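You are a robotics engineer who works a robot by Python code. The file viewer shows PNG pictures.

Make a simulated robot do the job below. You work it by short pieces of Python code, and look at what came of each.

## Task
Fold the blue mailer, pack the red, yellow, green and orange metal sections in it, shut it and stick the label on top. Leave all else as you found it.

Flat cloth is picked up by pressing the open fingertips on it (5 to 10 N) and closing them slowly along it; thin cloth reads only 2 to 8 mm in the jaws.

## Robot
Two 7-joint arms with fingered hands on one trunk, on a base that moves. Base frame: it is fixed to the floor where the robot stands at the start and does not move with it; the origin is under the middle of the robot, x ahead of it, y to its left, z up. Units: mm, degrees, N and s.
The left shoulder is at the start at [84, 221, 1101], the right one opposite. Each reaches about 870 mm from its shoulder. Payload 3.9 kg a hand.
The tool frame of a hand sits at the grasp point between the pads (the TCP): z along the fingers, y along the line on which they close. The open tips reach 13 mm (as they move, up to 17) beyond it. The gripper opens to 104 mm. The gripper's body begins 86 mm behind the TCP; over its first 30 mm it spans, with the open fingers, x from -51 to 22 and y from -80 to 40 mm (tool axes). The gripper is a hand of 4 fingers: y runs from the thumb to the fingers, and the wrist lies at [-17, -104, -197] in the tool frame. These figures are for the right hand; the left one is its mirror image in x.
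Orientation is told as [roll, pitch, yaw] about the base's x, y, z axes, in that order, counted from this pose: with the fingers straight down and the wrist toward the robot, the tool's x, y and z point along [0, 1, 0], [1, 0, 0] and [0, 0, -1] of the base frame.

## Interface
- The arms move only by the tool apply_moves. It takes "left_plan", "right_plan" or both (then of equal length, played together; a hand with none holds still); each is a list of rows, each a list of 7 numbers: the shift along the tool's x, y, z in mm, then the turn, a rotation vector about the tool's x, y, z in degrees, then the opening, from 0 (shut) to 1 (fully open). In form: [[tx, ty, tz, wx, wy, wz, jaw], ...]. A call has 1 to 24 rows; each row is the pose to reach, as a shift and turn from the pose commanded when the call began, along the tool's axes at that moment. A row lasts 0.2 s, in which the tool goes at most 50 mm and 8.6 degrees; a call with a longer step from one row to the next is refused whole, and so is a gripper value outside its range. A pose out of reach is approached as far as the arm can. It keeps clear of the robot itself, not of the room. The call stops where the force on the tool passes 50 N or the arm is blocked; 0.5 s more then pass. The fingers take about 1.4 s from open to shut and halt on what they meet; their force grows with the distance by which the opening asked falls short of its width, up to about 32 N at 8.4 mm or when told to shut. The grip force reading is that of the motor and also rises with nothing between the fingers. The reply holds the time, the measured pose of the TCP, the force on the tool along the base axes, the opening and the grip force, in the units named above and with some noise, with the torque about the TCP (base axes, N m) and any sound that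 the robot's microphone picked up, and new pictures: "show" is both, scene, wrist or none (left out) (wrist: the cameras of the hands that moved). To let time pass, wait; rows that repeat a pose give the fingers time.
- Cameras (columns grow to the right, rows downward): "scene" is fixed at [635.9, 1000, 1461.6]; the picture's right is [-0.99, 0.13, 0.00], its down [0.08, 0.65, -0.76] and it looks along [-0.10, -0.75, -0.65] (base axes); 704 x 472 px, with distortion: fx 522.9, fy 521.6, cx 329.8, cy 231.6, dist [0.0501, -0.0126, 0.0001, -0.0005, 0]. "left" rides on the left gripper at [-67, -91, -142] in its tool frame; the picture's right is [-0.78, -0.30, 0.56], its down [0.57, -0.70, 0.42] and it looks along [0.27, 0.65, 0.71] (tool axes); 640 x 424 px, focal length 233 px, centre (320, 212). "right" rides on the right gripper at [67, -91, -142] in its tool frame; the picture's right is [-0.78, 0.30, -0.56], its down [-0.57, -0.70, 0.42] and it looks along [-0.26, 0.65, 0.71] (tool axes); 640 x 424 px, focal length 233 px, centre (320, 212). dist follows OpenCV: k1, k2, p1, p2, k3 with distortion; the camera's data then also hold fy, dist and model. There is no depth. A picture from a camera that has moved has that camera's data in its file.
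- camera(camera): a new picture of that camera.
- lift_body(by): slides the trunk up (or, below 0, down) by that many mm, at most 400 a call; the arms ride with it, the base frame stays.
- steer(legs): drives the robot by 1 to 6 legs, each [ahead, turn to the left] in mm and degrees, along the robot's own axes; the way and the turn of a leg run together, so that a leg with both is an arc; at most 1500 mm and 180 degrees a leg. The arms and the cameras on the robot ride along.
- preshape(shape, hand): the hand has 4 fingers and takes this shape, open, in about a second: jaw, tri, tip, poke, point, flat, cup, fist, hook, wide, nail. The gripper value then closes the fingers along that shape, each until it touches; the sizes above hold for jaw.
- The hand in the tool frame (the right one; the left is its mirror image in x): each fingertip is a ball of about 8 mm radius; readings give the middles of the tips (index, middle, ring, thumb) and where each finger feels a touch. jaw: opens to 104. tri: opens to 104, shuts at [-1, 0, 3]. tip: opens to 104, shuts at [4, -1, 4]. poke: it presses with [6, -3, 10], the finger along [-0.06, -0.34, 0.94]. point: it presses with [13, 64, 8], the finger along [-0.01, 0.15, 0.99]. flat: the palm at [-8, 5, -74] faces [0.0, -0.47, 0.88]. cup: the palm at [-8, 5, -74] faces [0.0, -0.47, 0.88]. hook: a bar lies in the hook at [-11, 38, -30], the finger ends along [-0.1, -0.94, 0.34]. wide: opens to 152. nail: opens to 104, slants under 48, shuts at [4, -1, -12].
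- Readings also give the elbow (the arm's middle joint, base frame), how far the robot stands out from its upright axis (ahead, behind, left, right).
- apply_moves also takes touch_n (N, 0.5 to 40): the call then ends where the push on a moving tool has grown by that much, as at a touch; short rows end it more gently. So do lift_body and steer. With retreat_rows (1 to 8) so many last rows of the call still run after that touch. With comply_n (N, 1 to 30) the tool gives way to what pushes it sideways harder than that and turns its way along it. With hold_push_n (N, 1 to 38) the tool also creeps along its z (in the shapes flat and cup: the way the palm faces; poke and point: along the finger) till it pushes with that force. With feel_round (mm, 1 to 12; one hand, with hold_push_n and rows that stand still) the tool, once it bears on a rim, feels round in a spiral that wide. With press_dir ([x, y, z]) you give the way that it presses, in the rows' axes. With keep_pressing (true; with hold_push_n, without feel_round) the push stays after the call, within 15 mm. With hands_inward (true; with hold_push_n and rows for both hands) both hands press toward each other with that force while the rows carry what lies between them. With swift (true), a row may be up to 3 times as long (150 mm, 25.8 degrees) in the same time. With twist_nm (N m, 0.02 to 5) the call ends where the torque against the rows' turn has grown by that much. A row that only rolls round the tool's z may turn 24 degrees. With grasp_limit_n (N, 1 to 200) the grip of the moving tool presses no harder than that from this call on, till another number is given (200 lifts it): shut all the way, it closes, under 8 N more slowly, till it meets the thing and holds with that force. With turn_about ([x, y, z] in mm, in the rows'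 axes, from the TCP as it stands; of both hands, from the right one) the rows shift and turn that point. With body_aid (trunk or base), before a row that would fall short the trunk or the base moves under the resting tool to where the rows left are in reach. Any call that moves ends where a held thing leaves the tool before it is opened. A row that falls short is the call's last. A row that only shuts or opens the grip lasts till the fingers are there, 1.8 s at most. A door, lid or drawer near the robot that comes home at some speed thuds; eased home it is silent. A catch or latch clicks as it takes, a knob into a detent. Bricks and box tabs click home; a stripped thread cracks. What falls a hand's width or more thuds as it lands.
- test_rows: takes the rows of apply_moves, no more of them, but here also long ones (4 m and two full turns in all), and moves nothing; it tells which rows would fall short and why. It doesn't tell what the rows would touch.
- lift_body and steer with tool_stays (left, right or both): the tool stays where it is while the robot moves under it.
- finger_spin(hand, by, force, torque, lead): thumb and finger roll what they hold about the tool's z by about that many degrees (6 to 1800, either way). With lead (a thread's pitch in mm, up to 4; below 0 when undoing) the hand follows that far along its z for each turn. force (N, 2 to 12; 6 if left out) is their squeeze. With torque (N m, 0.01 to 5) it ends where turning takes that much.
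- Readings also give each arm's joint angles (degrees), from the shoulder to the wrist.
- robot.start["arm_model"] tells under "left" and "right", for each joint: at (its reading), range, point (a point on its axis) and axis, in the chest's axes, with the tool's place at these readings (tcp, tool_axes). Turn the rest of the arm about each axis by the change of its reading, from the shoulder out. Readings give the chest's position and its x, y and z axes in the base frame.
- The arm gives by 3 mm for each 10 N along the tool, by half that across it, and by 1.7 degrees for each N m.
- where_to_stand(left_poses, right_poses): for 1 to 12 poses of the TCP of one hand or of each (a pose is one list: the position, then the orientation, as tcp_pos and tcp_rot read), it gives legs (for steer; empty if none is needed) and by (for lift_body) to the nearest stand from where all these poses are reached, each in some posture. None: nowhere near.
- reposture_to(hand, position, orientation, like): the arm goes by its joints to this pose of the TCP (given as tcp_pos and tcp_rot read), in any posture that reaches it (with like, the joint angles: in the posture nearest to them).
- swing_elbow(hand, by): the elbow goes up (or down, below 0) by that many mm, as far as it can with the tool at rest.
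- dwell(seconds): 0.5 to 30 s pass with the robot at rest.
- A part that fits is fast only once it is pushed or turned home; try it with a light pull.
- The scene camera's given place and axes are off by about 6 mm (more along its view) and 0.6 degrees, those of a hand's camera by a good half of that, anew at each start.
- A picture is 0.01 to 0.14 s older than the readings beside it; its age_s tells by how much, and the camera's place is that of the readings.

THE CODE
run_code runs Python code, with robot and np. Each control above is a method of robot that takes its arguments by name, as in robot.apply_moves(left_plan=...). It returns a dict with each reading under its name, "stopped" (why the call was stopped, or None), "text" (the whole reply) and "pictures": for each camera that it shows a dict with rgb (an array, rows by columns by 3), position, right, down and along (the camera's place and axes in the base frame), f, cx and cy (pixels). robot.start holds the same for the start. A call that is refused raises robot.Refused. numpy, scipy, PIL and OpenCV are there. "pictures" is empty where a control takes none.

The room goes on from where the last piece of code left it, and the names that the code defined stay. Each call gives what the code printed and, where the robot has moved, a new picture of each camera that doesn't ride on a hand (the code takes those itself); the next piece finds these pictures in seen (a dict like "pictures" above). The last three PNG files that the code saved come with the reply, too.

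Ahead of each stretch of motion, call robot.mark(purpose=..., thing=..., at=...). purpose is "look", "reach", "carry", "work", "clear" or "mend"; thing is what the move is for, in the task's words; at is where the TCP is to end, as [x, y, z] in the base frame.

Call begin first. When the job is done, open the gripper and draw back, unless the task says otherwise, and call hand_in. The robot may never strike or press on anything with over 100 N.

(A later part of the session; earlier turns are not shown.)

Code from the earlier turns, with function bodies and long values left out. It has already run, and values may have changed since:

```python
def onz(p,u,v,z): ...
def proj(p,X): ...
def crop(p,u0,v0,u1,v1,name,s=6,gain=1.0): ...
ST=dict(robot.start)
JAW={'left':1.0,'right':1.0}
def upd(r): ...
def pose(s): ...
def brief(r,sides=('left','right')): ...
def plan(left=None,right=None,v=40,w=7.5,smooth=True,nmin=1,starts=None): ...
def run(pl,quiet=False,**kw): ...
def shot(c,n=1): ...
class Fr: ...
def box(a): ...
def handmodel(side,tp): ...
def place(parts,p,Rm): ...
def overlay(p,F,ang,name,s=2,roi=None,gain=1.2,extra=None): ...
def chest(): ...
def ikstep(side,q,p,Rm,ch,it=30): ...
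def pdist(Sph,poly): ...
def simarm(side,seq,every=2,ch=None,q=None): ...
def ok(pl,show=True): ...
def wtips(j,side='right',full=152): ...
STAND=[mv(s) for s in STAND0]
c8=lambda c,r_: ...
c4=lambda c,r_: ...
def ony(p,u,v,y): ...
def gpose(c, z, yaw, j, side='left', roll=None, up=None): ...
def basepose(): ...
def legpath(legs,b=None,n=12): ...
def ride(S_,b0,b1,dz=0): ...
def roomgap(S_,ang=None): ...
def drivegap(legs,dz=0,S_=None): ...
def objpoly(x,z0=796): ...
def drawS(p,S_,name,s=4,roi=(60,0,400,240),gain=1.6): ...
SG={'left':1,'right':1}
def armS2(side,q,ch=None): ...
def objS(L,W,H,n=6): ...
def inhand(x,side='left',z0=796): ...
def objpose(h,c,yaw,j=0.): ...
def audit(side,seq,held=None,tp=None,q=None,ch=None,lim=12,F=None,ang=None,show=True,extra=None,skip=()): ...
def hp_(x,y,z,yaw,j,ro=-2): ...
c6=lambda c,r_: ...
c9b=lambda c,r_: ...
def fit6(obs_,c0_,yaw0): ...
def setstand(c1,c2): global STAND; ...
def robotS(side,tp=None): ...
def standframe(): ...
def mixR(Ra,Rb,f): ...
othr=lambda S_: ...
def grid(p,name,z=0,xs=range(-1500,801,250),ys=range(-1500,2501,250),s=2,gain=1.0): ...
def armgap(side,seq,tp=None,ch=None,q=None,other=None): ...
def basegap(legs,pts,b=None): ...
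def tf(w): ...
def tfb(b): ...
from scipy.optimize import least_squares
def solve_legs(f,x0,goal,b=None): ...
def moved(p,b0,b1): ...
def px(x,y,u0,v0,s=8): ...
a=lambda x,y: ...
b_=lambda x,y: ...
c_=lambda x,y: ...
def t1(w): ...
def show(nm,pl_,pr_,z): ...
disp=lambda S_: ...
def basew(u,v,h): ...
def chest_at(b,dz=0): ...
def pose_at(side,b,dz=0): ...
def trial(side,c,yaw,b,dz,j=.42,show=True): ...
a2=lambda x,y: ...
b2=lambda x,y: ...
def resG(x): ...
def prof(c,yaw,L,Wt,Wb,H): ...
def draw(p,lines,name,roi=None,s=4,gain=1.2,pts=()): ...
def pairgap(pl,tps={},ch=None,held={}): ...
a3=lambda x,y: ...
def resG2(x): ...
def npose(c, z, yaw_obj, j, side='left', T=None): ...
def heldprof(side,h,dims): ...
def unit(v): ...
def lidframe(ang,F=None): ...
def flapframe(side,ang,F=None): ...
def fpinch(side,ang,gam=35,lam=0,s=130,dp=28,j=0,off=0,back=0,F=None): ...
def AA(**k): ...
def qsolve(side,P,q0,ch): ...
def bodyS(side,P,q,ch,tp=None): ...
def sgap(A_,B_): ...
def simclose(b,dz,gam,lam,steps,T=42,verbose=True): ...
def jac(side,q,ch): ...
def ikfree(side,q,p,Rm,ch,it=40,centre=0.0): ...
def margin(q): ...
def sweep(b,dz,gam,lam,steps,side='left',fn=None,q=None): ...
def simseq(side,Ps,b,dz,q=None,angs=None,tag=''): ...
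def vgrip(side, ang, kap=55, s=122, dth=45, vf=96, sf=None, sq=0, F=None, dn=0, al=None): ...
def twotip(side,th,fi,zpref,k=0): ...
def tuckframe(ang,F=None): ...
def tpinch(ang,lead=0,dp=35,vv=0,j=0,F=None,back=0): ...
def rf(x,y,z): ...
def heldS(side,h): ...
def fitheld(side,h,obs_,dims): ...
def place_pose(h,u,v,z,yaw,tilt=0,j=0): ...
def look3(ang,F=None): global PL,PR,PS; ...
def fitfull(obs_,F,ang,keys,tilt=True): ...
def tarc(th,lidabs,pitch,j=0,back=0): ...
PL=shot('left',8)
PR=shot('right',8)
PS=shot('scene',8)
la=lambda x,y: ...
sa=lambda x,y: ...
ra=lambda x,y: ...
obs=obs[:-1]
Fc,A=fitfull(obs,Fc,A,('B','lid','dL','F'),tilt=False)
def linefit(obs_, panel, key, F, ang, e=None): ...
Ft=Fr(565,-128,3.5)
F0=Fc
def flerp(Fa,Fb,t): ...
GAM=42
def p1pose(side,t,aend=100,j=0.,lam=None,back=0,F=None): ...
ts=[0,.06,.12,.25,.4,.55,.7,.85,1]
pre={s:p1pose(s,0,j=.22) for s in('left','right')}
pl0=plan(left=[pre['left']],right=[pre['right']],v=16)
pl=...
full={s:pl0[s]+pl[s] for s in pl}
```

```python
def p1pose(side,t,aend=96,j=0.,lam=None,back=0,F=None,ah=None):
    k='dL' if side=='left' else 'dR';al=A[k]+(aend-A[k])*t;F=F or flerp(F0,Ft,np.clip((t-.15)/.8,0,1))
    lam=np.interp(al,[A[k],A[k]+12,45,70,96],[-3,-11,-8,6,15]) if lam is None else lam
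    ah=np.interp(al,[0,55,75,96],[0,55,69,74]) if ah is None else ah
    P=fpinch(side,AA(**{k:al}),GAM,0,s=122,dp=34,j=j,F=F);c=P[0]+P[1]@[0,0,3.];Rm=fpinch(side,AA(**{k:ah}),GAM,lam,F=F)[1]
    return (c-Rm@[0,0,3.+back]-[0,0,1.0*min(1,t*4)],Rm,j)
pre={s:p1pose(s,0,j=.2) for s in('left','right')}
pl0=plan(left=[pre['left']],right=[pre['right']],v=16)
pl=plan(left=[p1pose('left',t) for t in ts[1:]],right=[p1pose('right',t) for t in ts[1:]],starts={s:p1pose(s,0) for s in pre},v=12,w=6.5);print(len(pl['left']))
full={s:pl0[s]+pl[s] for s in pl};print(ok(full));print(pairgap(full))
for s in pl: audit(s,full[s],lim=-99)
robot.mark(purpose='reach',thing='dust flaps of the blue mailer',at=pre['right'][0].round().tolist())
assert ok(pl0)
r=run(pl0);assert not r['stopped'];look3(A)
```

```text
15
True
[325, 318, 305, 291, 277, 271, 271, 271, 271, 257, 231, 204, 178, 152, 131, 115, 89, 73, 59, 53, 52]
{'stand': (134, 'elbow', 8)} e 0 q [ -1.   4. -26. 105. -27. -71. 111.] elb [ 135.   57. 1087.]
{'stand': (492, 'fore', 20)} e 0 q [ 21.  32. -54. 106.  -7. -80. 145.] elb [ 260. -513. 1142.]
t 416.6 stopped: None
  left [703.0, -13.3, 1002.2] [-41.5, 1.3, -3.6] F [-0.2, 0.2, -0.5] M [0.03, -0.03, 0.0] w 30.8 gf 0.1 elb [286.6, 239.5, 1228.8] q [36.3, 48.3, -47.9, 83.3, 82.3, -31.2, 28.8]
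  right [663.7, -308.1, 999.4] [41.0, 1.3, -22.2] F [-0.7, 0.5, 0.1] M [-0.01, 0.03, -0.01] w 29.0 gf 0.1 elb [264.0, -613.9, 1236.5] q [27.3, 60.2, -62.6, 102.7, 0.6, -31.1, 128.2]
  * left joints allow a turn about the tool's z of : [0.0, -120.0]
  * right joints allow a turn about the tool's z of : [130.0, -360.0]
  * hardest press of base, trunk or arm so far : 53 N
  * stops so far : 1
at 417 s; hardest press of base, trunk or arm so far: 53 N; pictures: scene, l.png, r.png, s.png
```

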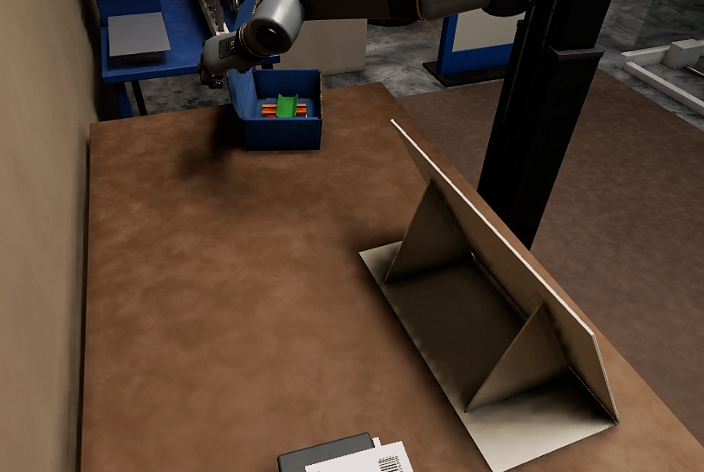

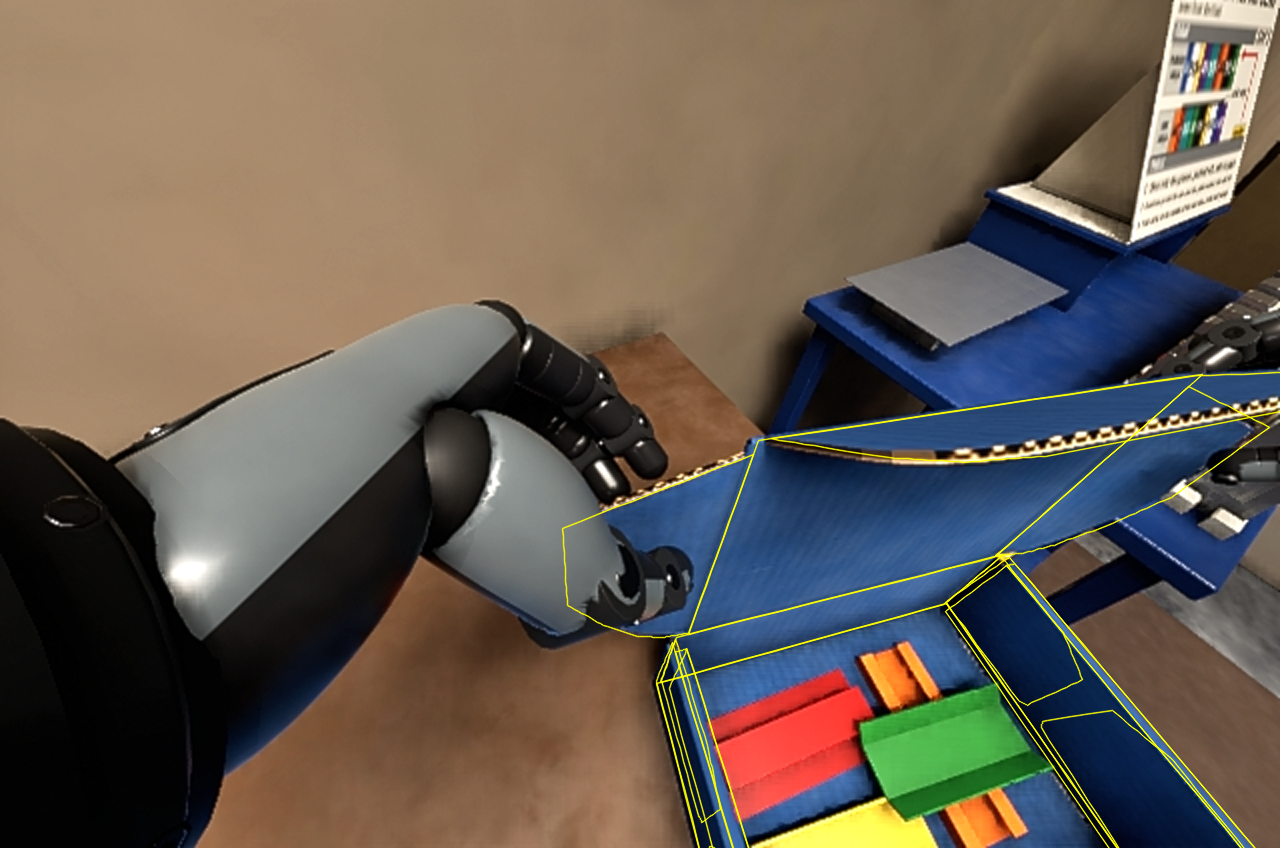

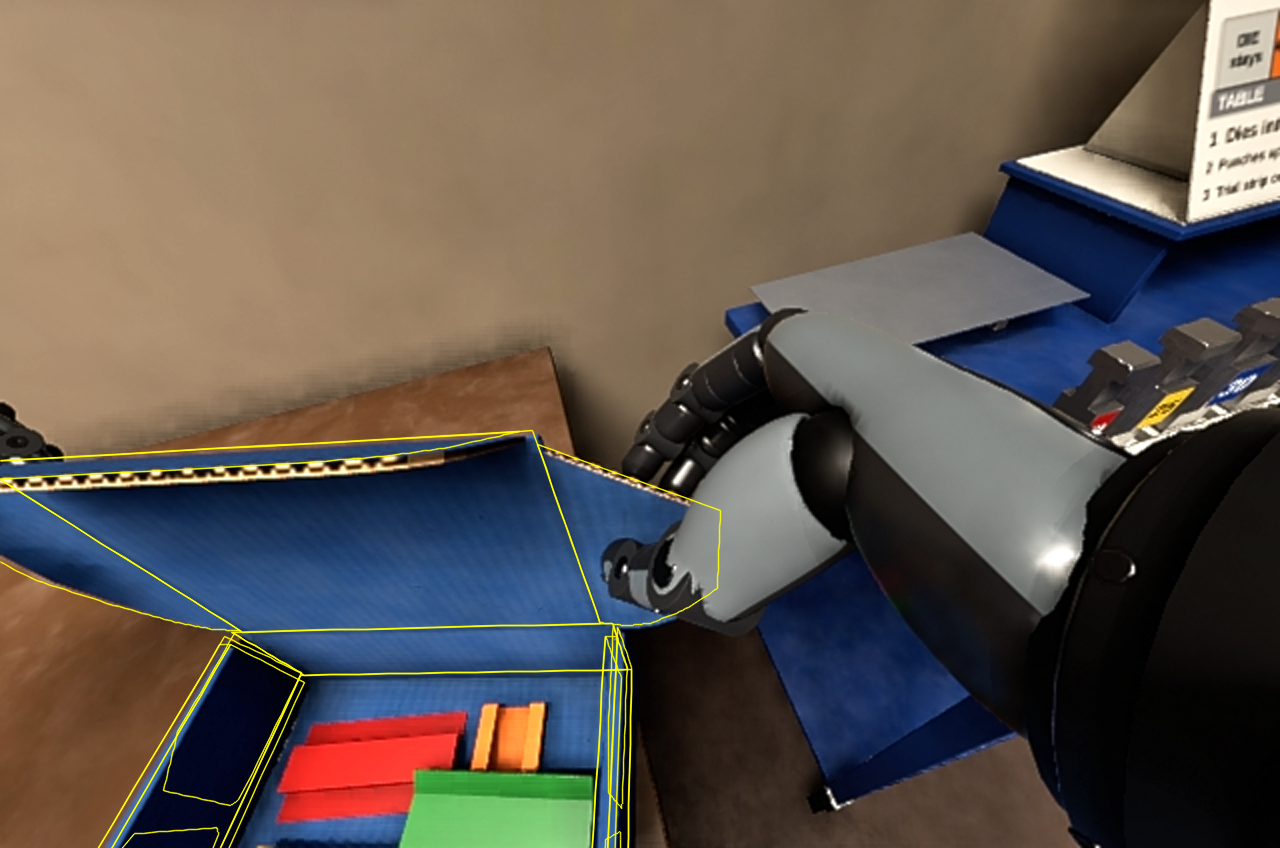

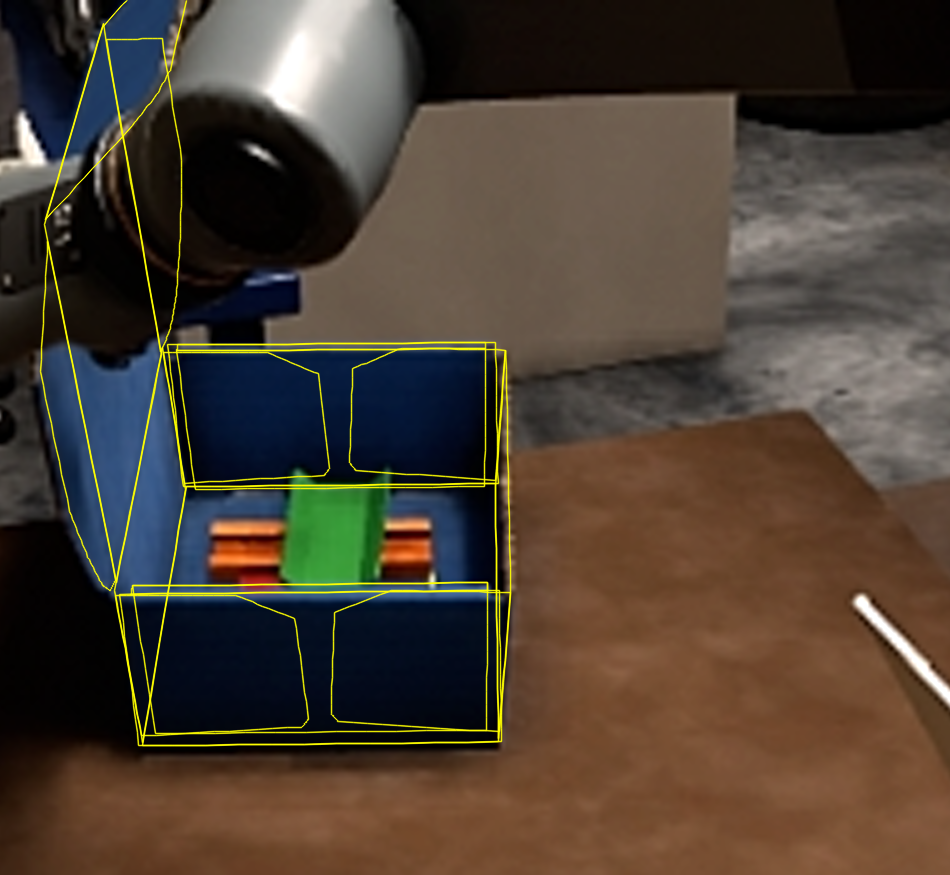

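```python
robot.mark(purpose='work',thing='dust flaps of the blue mailer',at=p1pose('right',1)[0].round().tolist())
r=upd(robot.apply_moves(left_plan=[[0,0,0,0,0,0,0]],right_plan=[[0,0,0,0,0,0,0]],grasp_limit_n=28));JAW['left']=JAW['right']=0;brief(r);assert not r['stopped']
assert r['left_finger_force']>15 and r['right_finger_force']>15
t1_=[.06,.12,.25,.4,.55]
pl=plan(left=[p1pose('left',t) for t in t1_],right=[p1pose('right',t) for t in t1_],v=12,w=6.5);assert ok(pl) and min(pairgap(pl))>60
r=run(pl)
look3(AA(dL=.5+95.5*.55,dR=14+82*.55),flerp(F0,Ft,.5))
```

```text
t 418.3 stopped: None
  left [702.8, -12.9, 1002.6] [-42.0, 1.3, -3.8] F [-0.4, -0.2, 0.0] M [0.0, -0.06, -0.01] w 0.0 gf 28.3 elb [286.2, 235.4, 1224.6] q [36.1, 48.3, -47.6, 83.3, 83.0, -31.2, 28.2]
  right [663.7, -307.7, 999.4] [41.0, 1.1, -22.1] F [0.3, 1.0, -0.1] M [-0.12, -0.04, 0.02] w 0.0 gf 28.4 elb [264.0, -613.9, 1236.5] q [27.3, 60.2, -62.6, 102.7, 0.5, -31.1, 128.1]
  * left_mean force : [0.18, 0.05, 0.23]
  * left_touch : [[-8.4, 0.7, 4.2], [10.9, 0.0, 4.0], [29.6, 0.4, -0.6], [-0.4, -2.3, 2.3]]
  * right_mean force : [0.3, -0.06, -0.09]
  * right_touch : [[8.3, 2.0, 2.7], [-11.0, 1.2, 4.4], [-30.5, -0.5, 1.2], [0.6, -1.4, 1.5]]
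  * left joints allow a turn about the tool's z of : [0.0, -120.0]
  * right joints allow a turn about the tool's z of : [130.0, -360.0]
  * hardest press of base, trunk or arm so far : 53 N
  * stops so far : 1
t 421.1 stopped: None
  left [649.6, -6.2, 1000.0] [-39.5, -1.3, 54.0] F [0.4, -0.9, 4.0] M [0.05, -0.14, -0.13] w 0.0 gf 28.4 elb [153.2, 102.7, 1088.9] q [3.0, 13.3, -28.9, 99.8, -26.8, -58.8, 105.9]
  right [642.6, -275.7, 999.9] [39.0, 1.6, -59.0] F [0.4, 0.9, -1.1] M [-0.1, -0.11, 0.09] w 0.0 gf 28.1 elb [263.7, -534.1, 1152.7] q [21.7, 36.5, -57.5, 104.0, -13.3, -78.8, 143.4]
  * left_touch : [[-7.4, 1.7, 3.4], [11.0, 1.9, 3.8], [29.7, 1.8, -0.5], [-0.6, -1.0, 2.9]]
  * right_touch : [[7.2, 0.4, 2.7], [-11.0, 1.2, 4.2], [-31.3, 1.5, 1.6], [-1.3, -1.9, 1.9]]
  * left joints allow a turn about the tool's z of : [360.0, -50.0]
  * right joints allow a turn about the tool's z of : [90.0, -100.0]
  * hardest press of base, trunk or arm so far : 53 N
  * stops so far : 1
at 421 s; hardest press of base, trunk or arm so far: 53 N; pictures: scene, l.png, r.png, s.png
```

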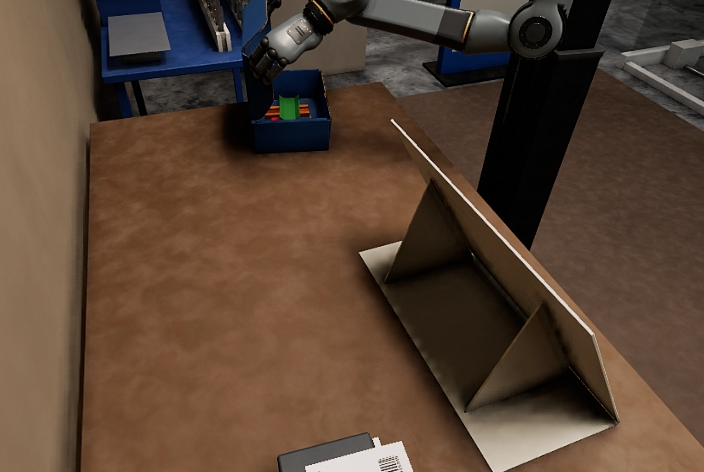

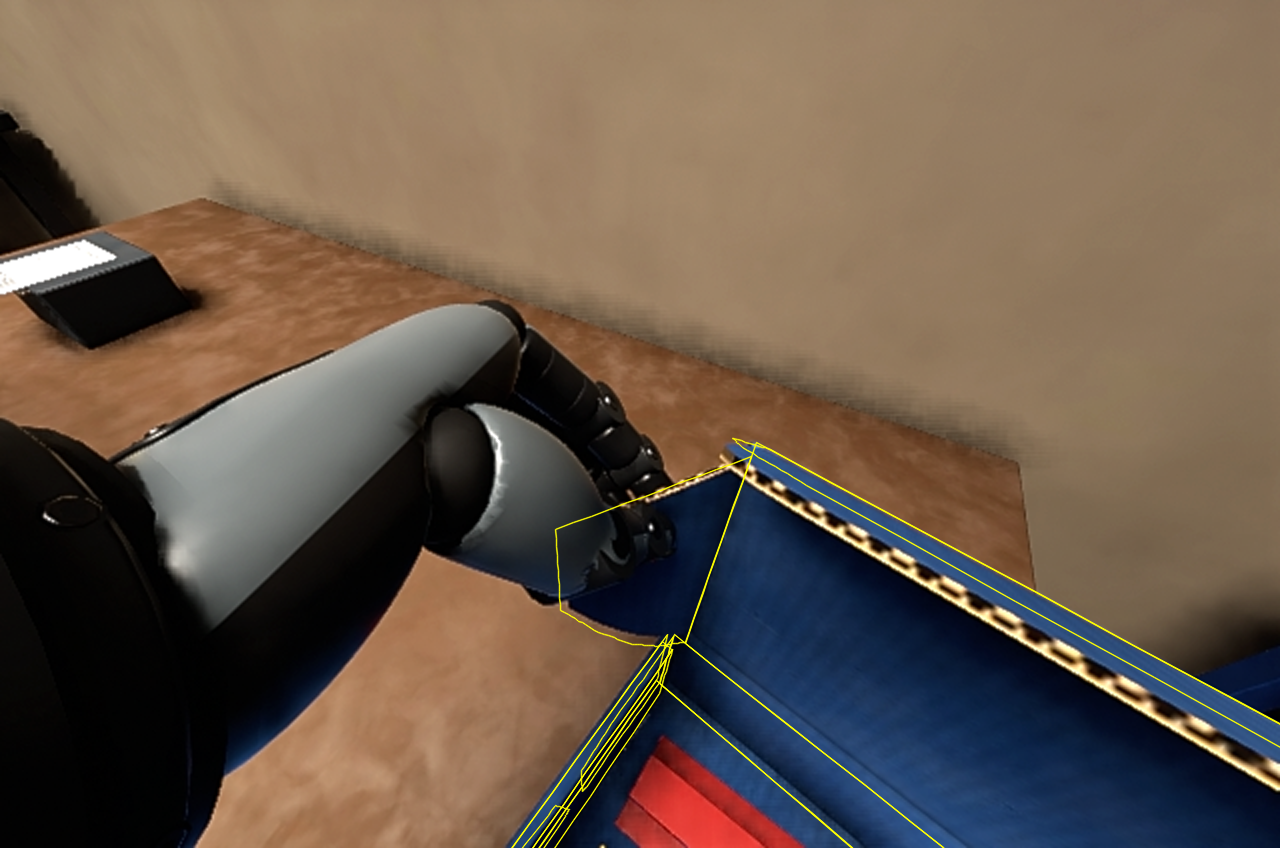

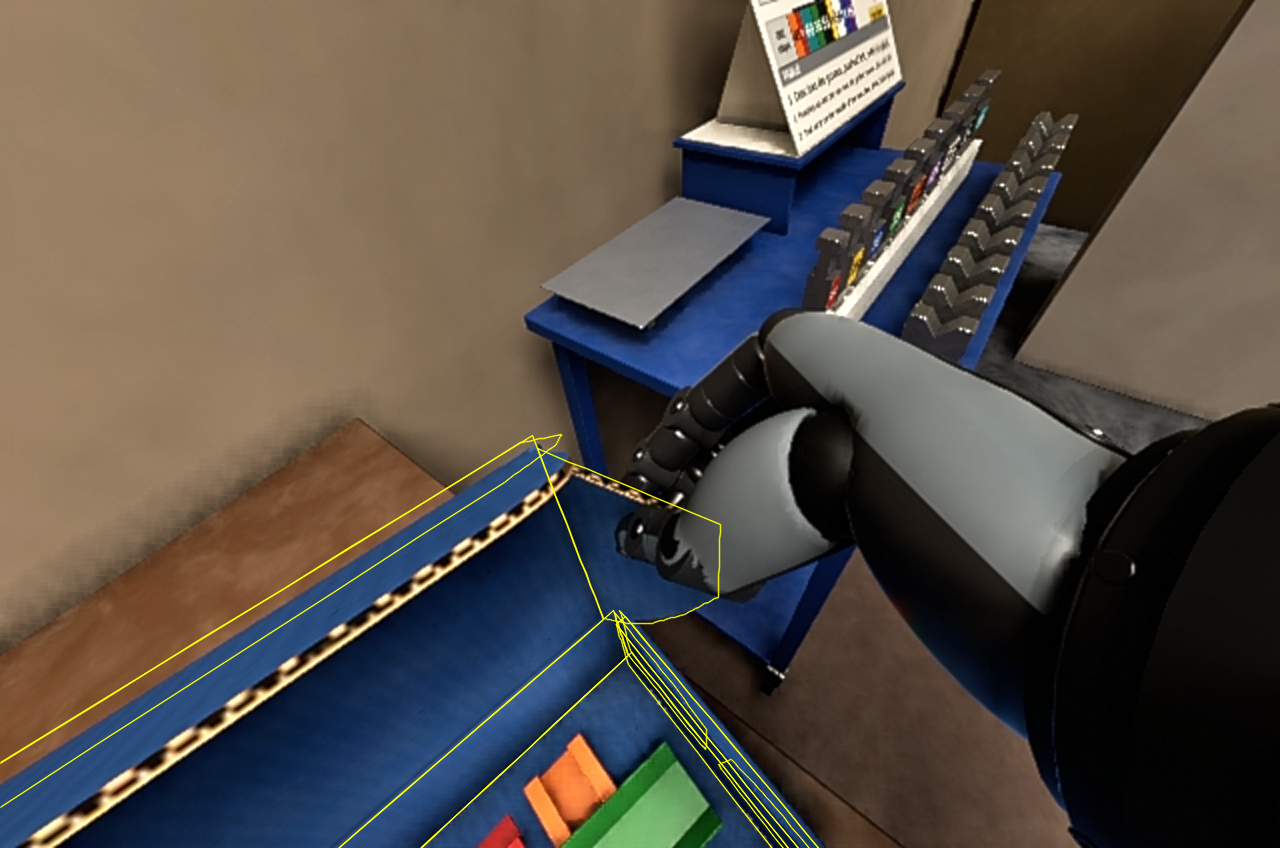

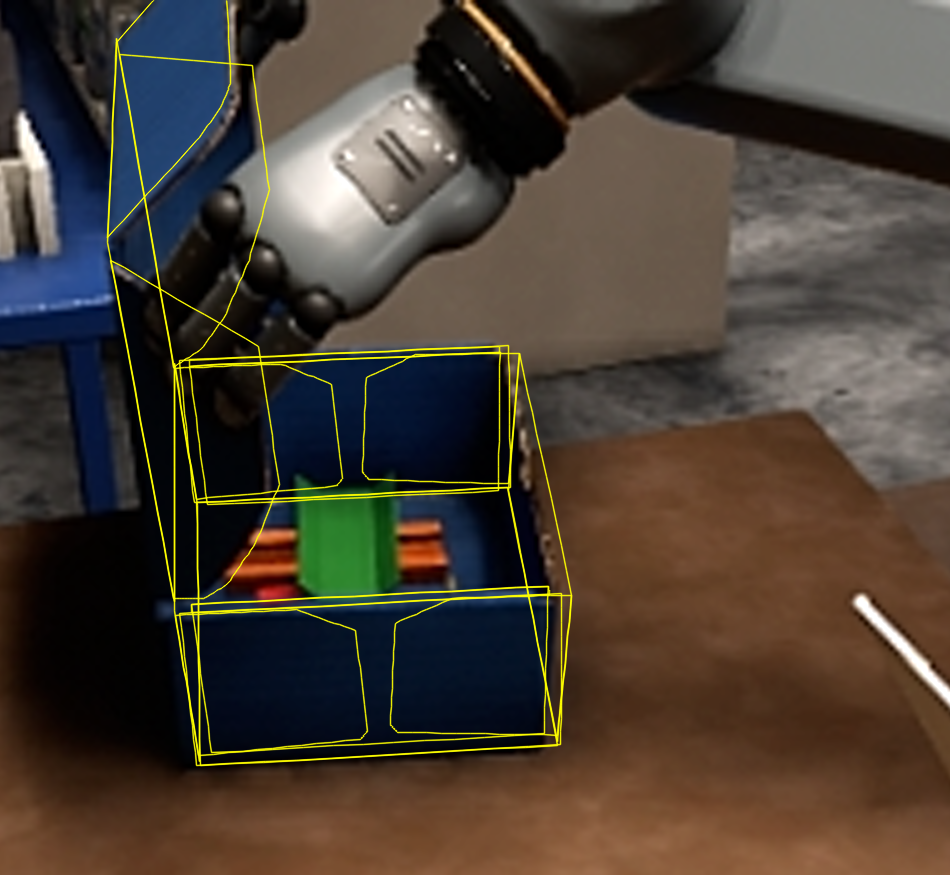

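```python
def vg(side,ang,F,al=None,kap=55,s=120,dth=None,vf=88,dt=9,T=None,sq=0,dr=0,up=0,rb=8.5):
    # thumb on the dust flap's outer face, index on the tuck flap just past its crease
    k='dL' if side=='left' else 'dR';an=dict(ang);an[k]=an[k] if al is None else al
    if T is not None: an['T']=T
    h,sv,v,n=lidframe(an,F);o,_,dd,nn=flapframe(side,an,F);sg=SG[side];C,td,_,tn=tuckframe(an,F)
    dth=np.interp(an[k],[35,96],[58,43]) if dth is None else dth
    th=o+sv*(s-dr)+dd*dth+nn*(9.5-sq);fi=C+td*dt+tn*(rb+up)+v*sg*vf-sv*dr
    return twotip(side,th,fi,-(sv*np.cos(np.radians(kap))+sg*v*np.sin(np.radians(kap))))
def near(side,P,ang,F,tp=None,keys=('lid','T','dL','dR','oL','oR','iL','iR','F','B'),lim=12):
    H=place(handmodel(side,wtips(P[2],side) if tp is None else tp),P[0],P[1]);B={k:F.w(v) for k,v in box(ang).items() if k in keys}
    return sorted((round(float(pdist(S_,v).min()-1.5)),hk,k) for hk,S_ in H.items() for k,v in B.items() if pdist(S_,v).min()<lim)
A0=AA(lid=-0.7,T=52)
for kap,vf in[(55,88),(70,88),(70,95),(85,95)]:
    print(kap,vf)
    for al in(40,68,96):
        an=dict(A0,dL=al,dR=al);P=vg('left',an,Ft,kap=kap,vf=vf);h,sv,v,n=lidframe(an,Ft);T_=(wtips(P[2],'left')@P[1].T+P[0]-h)@np.c_[sv,v,n]
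        print('  ',al,'j%.2f'%P[2],T_[1:3].round().tolist(),near('left',P,an,Ft),'wrist',Ft.l((P[0]+P[1]@[17,-104,-197])[None])[0].round())
```

```text
55 88
   40 j0.52 [[164.0, 93.0, 18.0], [161.0, 101.0, 39.0]] [(-1, 'index', 'T'), (-1, 'thumb', 'dL'), (3, 'index', 'lid'), (10, 'middle', 'T'), (10, 'middle', 'lid')] wrist [ 85. 330. 323.]
   68 j0.45 [[161.0, 95.0, 16.0], [154.0, 106.0, 34.0]] [(-1, 'index', 'T'), (-1, 'thumb', 'dL'), (3, 'index', 'lid'), (6, 'middle', 'T'), (6, 'middle', 'lid')] wrist [ 49. 330. 293.]
   96 j0.38 [[160.0, 95.0, 14.0], [150.0, 107.0, 30.0]] [(-1, 'index', 'T'), (-1, 'thumb', 'dL'), (3, 'index', 'lid'), (4, 'middle', 'T'), (4, 'middle', 'lid')] wrist [ 12. 320. 255.]
70 88
   40 j0.52 [[163.0, 92.0, 18.0], [157.0, 99.0, 39.0]] [(-1, 'index', 'T'), (-1, 'thumb', 'dL'), (3, 'index', 'lid'), (9, 'middle', 'T'), (9, 'middle', 'lid')] wrist [102. 332. 316.]
   68 j0.45 [[159.0, 93.0, 15.0], [149.0, 101.0, 33.0]] [(-1, 'index', 'T'), (-1, 'thumb', 'dL'), (3, 'index', 'lid'), (6, 'middle', 'T'), (6, 'middle', 'lid')] wrist [ 72. 335. 279.]
   96 j0.38 [[158.0, 92.0, 14.0], [146.0, 101.0, 30.0]] [(-1, 'index', 'T'), (-1, 'thumb', 'dL'), (3, 'index', 'lid'), (4, 'middle', 'T'), (4, 'middle', 'lid')] wrist [ 35. 327. 238.]
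70 95
   40 j0.49 [[163.0, 99.0, 18.0], [157.0, 106.0, 38.0]] [(-1, 'index', 'T'), (-1, 'thumb', 'dL'), (3, 'index', 'lid'), (8, 'middle', 'T'), (8, 'middle', 'lid')] wrist [ 98. 339. 307.]
   68 j0.42 [[159.0, 100.0, 15.0], [149.0, 108.0, 32.0]] [(-1, 'index', 'T'), (-1, 'thumb', 'dL'), (3, 'index', 'lid'), (5, 'middle', 'T'), (5, 'middle', 'lid')] wrist [ 62. 341. 267.]
   96 j0.36 [[158.0, 99.0, 13.0], [146.0, 108.0, 29.0]] [(-1, 'index', 'T'), (-1, 'thumb', 'dL'), (3, 'index', 'lid'), (4, 'middle', 'T'), (4, 'middle', 'lid')] wrist [ 21. 328. 223.]
85 95
   40 j0.49 [[161.0, 97.0, 17.0], [152.0, 102.0, 37.0]] [(-1, 'index', 'T'), (-1, 'thumb', 'dL'), (3, 'index', 'lid'), (7, 'middle', 'T'), (7, 'middle', 'lid')] wrist [120. 341. 295.]
   68 j0.42 [[157.0, 97.0, 14.0], [145.0, 103.0, 31.0]] [(-1, 'index', 'T'), (-1, 'thumb', 'dL'), (3, 'index', 'lid'), (4, 'middle', 'lid'), (5, 'middle', 'T')] wrist [ 87. 343. 247.]
   96 j0.36 [[157.0, 96.0, 13.0], [143.0, 102.0, 28.0]] [(-1, 'index', 'T'), (-1, 'thumb', 'dL'), (3, 'index', 'lid'), (3, 'middle', 'lid'), (4, 'middle', 'T')] wrist [ 46. 331. 202.]
at 421 s; hardest press of base, trunk or arm so far: 53 N; pictures: none, as the robot has not moved
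```

```python
def p1b(side,t,**k):
    P=p1pose(side,t,**k);return (P[0]+[0,0,1.2 if side=='left' else 0.3],P[1],P[2])
t2_=[.7,.85,1]
pl=plan(left=[p1b('left',t) for t in t2_],right=[p1b('right',t) for t in t2_],starts={s:p1pose(s,.55) for s in pre},v=9,w=6);g=pairgap(pl);print(len(pl['left']),g)
assert ok(pl) and min(g)>35
r=run(pl,grasp_limit_n=18);assert not r['stopped']
look3(AA(dL=96,dR=96),Ft)
```

```text
7 [101, 93, 79, 68, 58, 54, 53]
t 422.8 stopped: None
  left [617.4, -8.2, 1000.7] [-39.6, 11.6, 69.2] F [2.3, 9.3, 4.2] M [0.25, -0.13, 0.26] w 0.0 gf 18.5 elb [146.8, 97.0, 1088.8] q [1.7, 12.1, -30.6, 105.1, -23.6, -73.5, 119.6]
  right [631.2, -240.3, 997.5] [39.3, 11.9, -62.1] F [1.0, -9.9, -1.2] M [-0.2, -0.13, -0.25] w 0.0 gf 17.8 elb [258.4, -511.8, 1138.5] q [20.9, 31.5, -54.9, 104.8, -7.7, -80.4, 145.4]
  * left_touch : [[-7.9, 4.0, 4.5], [7.6, 3.8, 11.2], None, [0.2, -4.2, -2.2]]
  * right_touch : [[8.4, 4.6, 5.5], [-7.9, 4.1, 10.8], None, [0.3, -4.3, -4.4]]
  * left joints allow a turn about the tool's z of : [360.0, -50.0]
  * right joints allow a turn about the tool's z of : [80.0, -100.0]
  * hardest press of base, trunk or arm so far : 53 N
  * stops so far : 1
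at 423 s; hardest press of base, trunk or arm so far: 53 N; pictures: scene, l.png, r.png, s.png
```

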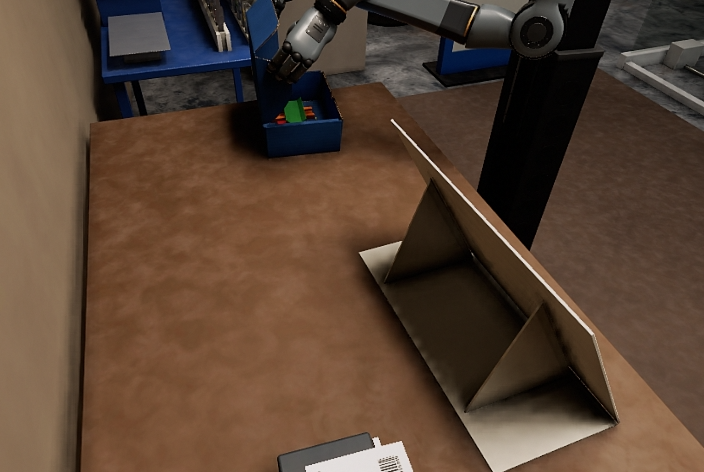

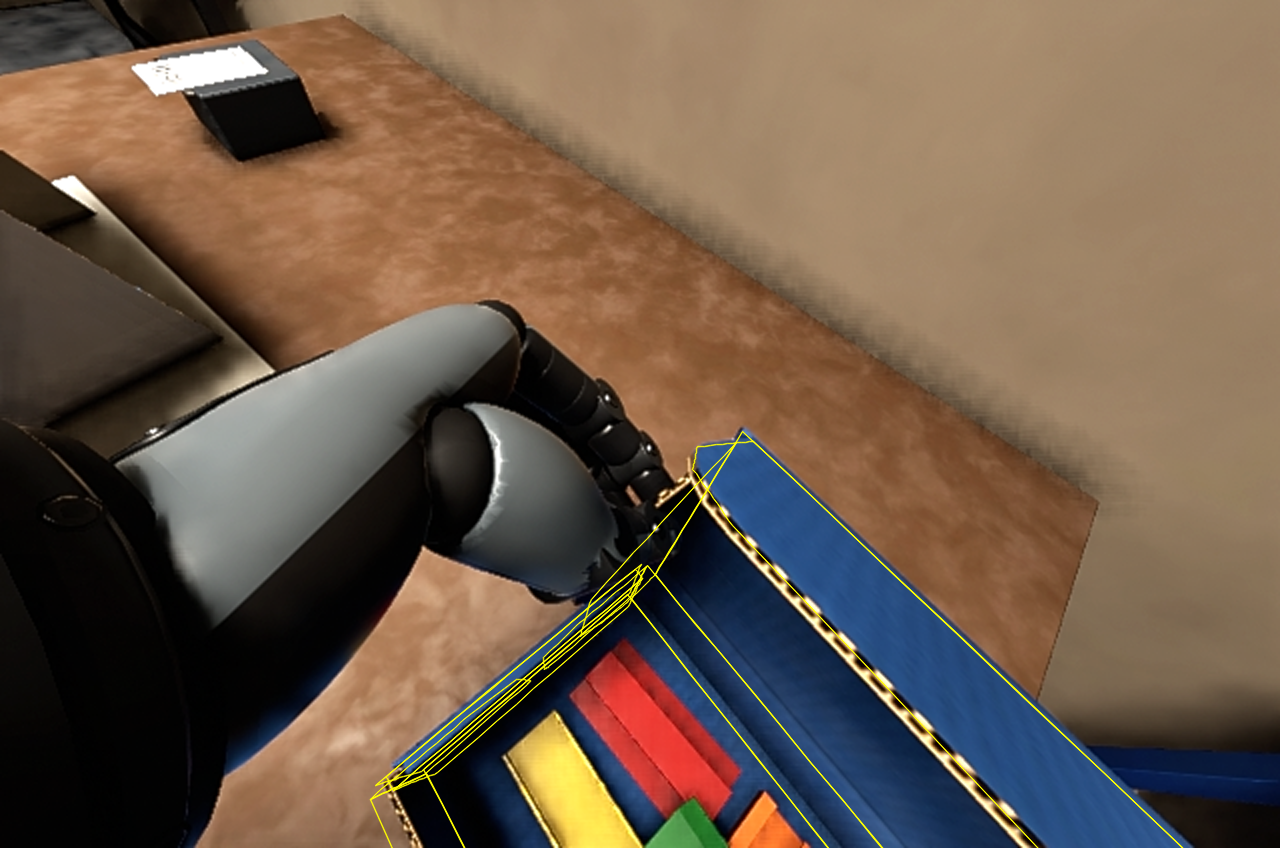

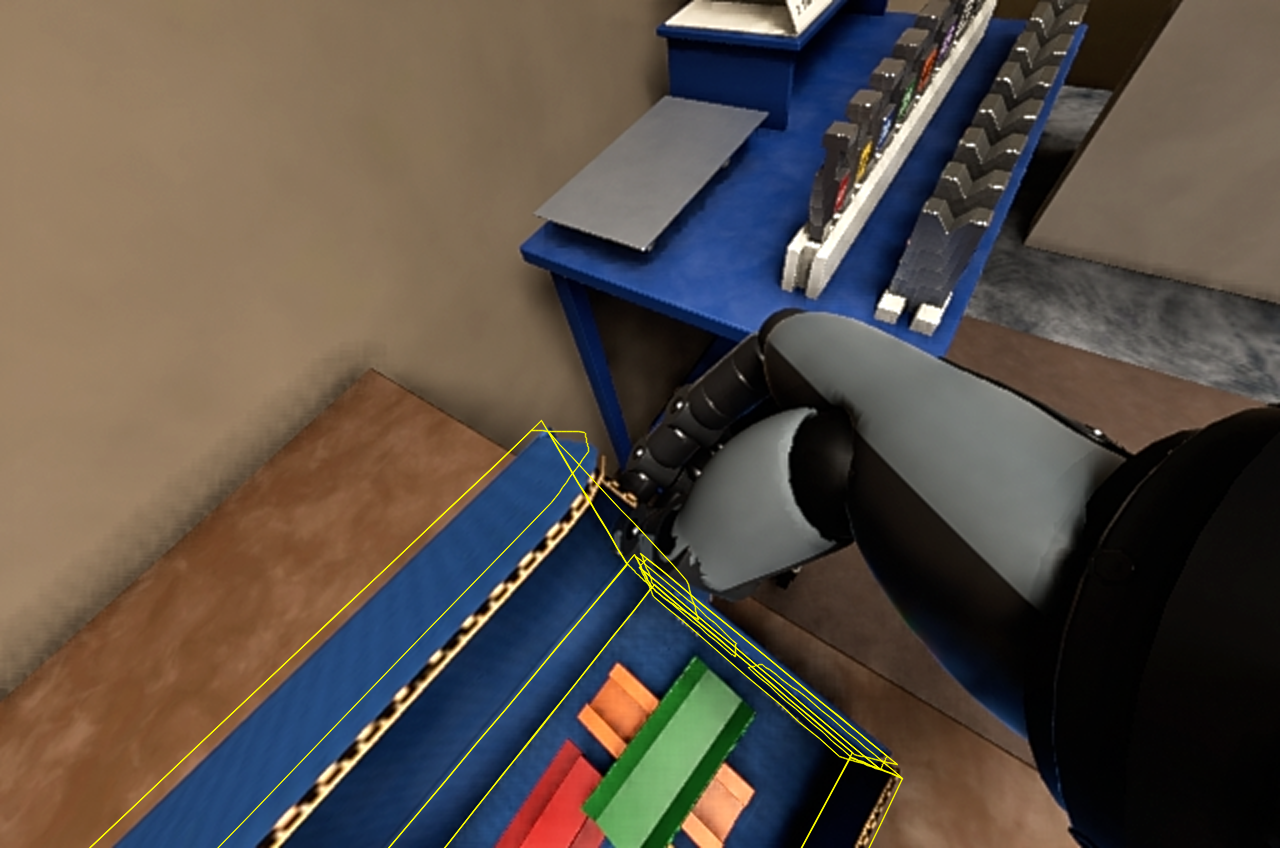

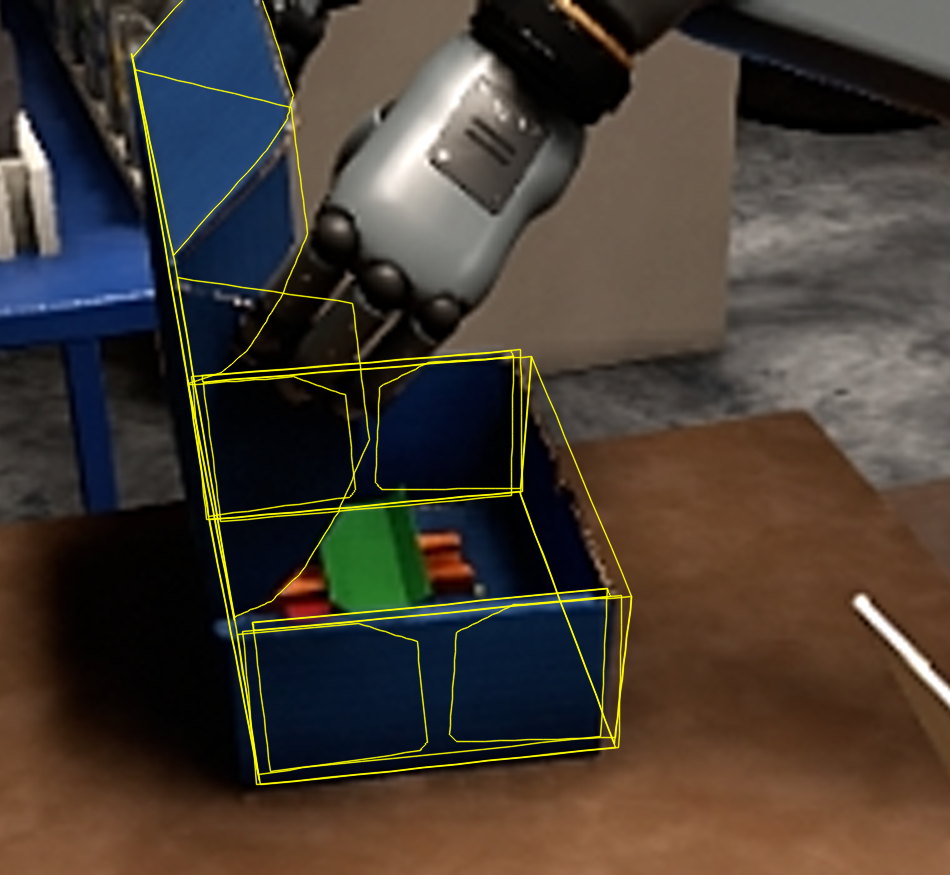

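```python
P_={}
for s in('left','right'):
    p,Rm=pose(s);T_=np.array(ST[s+'_fingertips'])@Rm.T+p;P_[s]=T_;print(s,Ft.l(T_).round(1).tolist())
    print('  touch',[None if t is None else Ft.l((np.array(t)@Rm.T+p)[None])[0].round(1).tolist() for t in ST[s+'_touch']])
h,sv,v,n=lidframe(A,Ft);print(Ft.l((h+sv*122)[None]))
crop(PL,300,200,400,320,'a.png',s=8,gain=3);crop(PR,260,200,360,320,'b.png',s=8,gain=3)
```

```text
left [[69.6, 121.3, 202.9], [56.3, 123.1, 191.8], [37.4, 127.5, 184.4], [59.5, 109.1, 202.0]]
  touch [[69.5, 116.6, 203.6], [61.2, 116.8, 188.9], None, [56.6, 113.6, 205.3]]
right [[70.4, -119.6, 198.9], [55.9, -123.0, 188.4], [37.8, -124.7, 181.3], [58.3, -107.9, 199.9]]
  touch [[70.3, -116.3, 199.8], [60.4, -117.0, 185.8], None, [55.5, -114.0, 204.1]]
[[ 93.1   0.  199.7]]
at 423 s; hardest press of base, trunk or arm so far: 53 N; pictures: a.png, b.png
```

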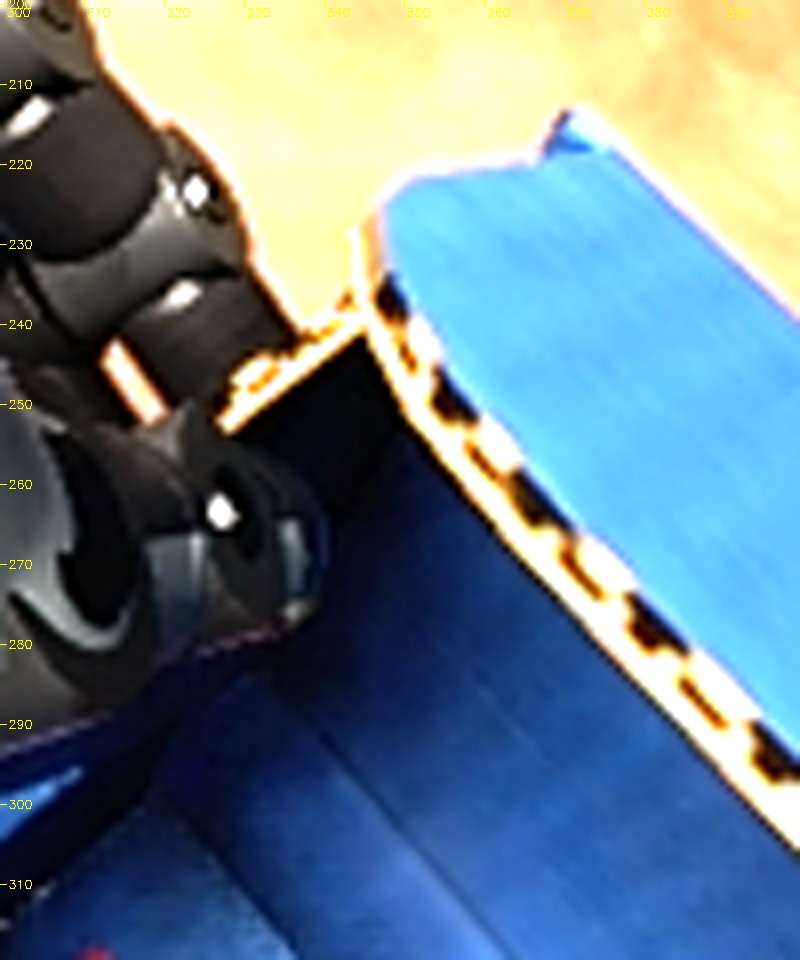

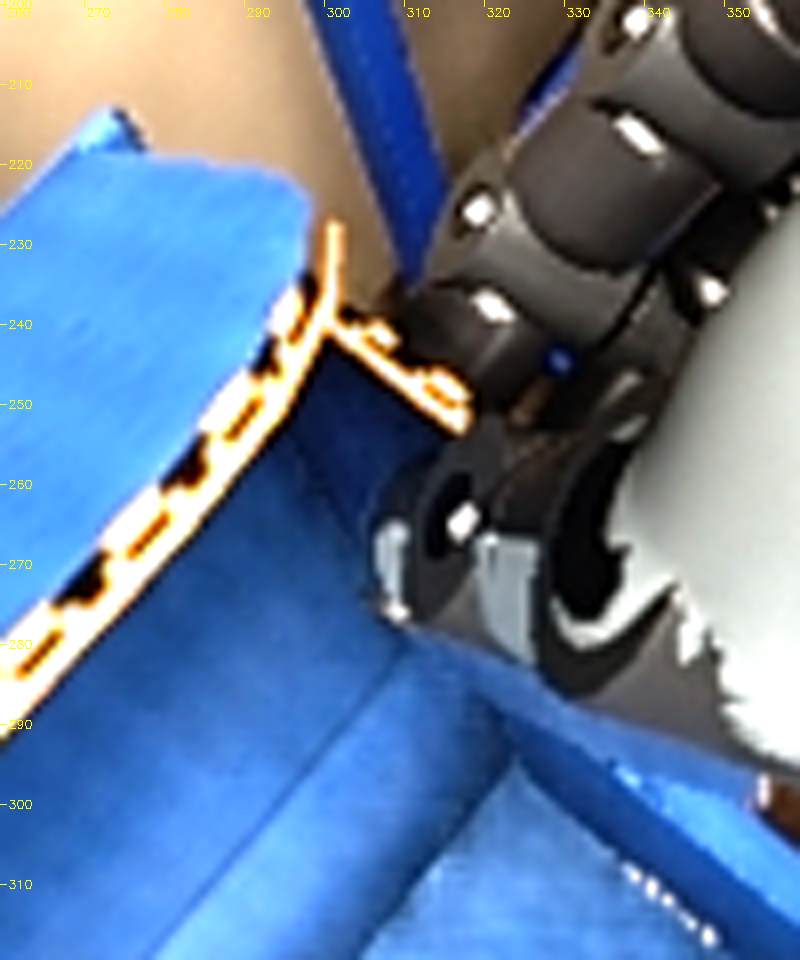

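```python
Fe=Fr(570,-128,3.5);Ar=AA(lid=-0.7,T=50,dL=35,dR=35)
def fb(side,al,j=0.,back=0,F=None): return fpinch(side,AA(**{'dL' if side=='left' else 'dR':al}),GAM,0,s=122,dp=34,j=j,back=back,F=F or Ft)
ret=plan(left=[fb('left',68),fb('left',46)],right=[fb('right',68),fb('right',46)],starts={s:p1b(s,1) for s in pre},v=14,w=7);print(len(ret['left']),ok(ret))
KAP=62;VF=90
wp={}
for s in pre:
    Vp=vg(s,Ar,Fe,kap=KAP,vf=VF,up=14,sq=-13);Pb=fb(s,42,.28,58,Fe)
    Vb=(Vp[0]+Vp[1]@[0,0,-48]+[0,0,6],Vp[1],Vp[2])
    mid=((Pb[0]+Vb[0])/2+Fe.R@[-10,SG[s]*22,22],mixR(Pb[1],Vb[1],.5),.4)
    wp[s]=[fb(s,43,.28,25,Fe),Pb,mid,Vb,Vp]
sw=plan(left=wp['left'],right=wp['right'],starts={s:fb(s,46,.28) for s in pre},v=30,w=8);print(len(sw['left']))
full={s:ret[s]+sw[s] for s in pre};print(ok(full),pairgap(full))
for s in pre:
    b,q=audit(s,ret[s],lim=-99,F=Ft,show=False)
    print([min([x[0] for x in near(s,P,Ar,Fe,lim=99)]+[99]) for P in sw[s]])
    b,q2=audit(s,sw[s],q=q,lim=12,F=Fe,ang=Ar);simarm(s,sw[s],every=4,q=q)
```

```text
7 True
20
True [56, 49, 33, 66, 115, 147, 159, 159, 176, 208, 240, 270, 302, 324, 337, 345, 338, 328, 316, 301, 284, 266, 248, 229, 198, 174, 164]
[4, 7, 13, 29, 41, 51, 55, 58, 59, 58, 56, 54, 50, 48, 46, 46, 46, 29, 17, 12]
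{'dL': (5, 'ring', 0), 'stand': (68, 'fore', 13)} e 0 q [  61.   48. -105.   48.   18.   70.   70.] elb [ 352.  212. 1294.]
0 [ 624.   15. 1001.] q [  1.  26. -30. 109. -14. -59. 106.] e 0 elb [ 138.  163. 1108.] wr [ 455.   29. 1147.]
4 [ 606.   50. 1056.] q [ -4.  40. -23. 120.   4. -51.  93.] e 0 elb [ 114.  225. 1143.] wr [ 436.  100. 1191.]
8 [ 618.   63. 1078.] q [  4.  67. -30. 115.  37. -14.  68.] e 0 elb [ 143.  310. 1248.] wr [ 466.  189. 1183.]
12 [ 639.   61. 1079.] q [ 56.  77. -94.  92.  33.  34.  74.] e 0 elb [ 259.  307. 1359.] wr [ 546.  245. 1167.]
16 [ 664.   44. 1072.] q [  64.   55. -105.   53.   18.   70.   74.] e 0 elb [ 343.  236. 1323.] wr [ 652.  249. 1161.]
19 [ 659.   13. 1027.] q [  61.   48. -105.   48.   18.   70.   70.] e 0 elb [ 352.  212. 1294.] wr [ 654.  217. 1118.]
[4, 7, 13, 29, 40, 50, 56, 58, 59, 58, 57, 54, 51, 48, 47, 46, 46, 29, 17, 12]
{'dR': (5, 'ring', 0), 'stand': (539, 'cam', 0)} e 0 q [ 52.  38. -75.  39. -13.  69.  82.] elb [ 376. -507. 1244.]
0 [ 641. -263. 1001.] q [ 22.  45. -58. 108.  -8. -63. 135.] e 0 elb [ 260. -568. 1176.] wr [ 475. -298. 1147.]
4 [ 627. -300. 1056.] q [ 18.  61. -52. 119.  -2. -49. 127.] e 0 elb [ 234. -628. 1231.] wr [ 464. -371. 1191.]
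8 [ 640. -312. 1078.] q [ 20.  70. -52. 109.  -4.  -9. 115.] e 0 elb [ 232. -650. 1272.] wr [ 505. -455. 1183.]
12 [ 661. -309. 1079.] q [ 35.  65. -62.  84.  -8.  31. 102.] e 0 elb [ 286. -626. 1276.] wr [ 592. -502. 1167.]
16 [ 684. -288. 1072.] q [ 53.  46. -73.  46. -13.  69.  87.] e 0 elb [ 370. -539. 1267.] wr [ 697. -492. 1161.]
19 [ 675. -257. 1027.] q [ 52.  38. -75.  39. -13.  69.  82.] e 0 elb [ 376. -507. 1244.] wr [ 695. -460. 1118.]
at 423 s; hardest press of base, trunk or arm so far: 53 N; pictures: scene
```

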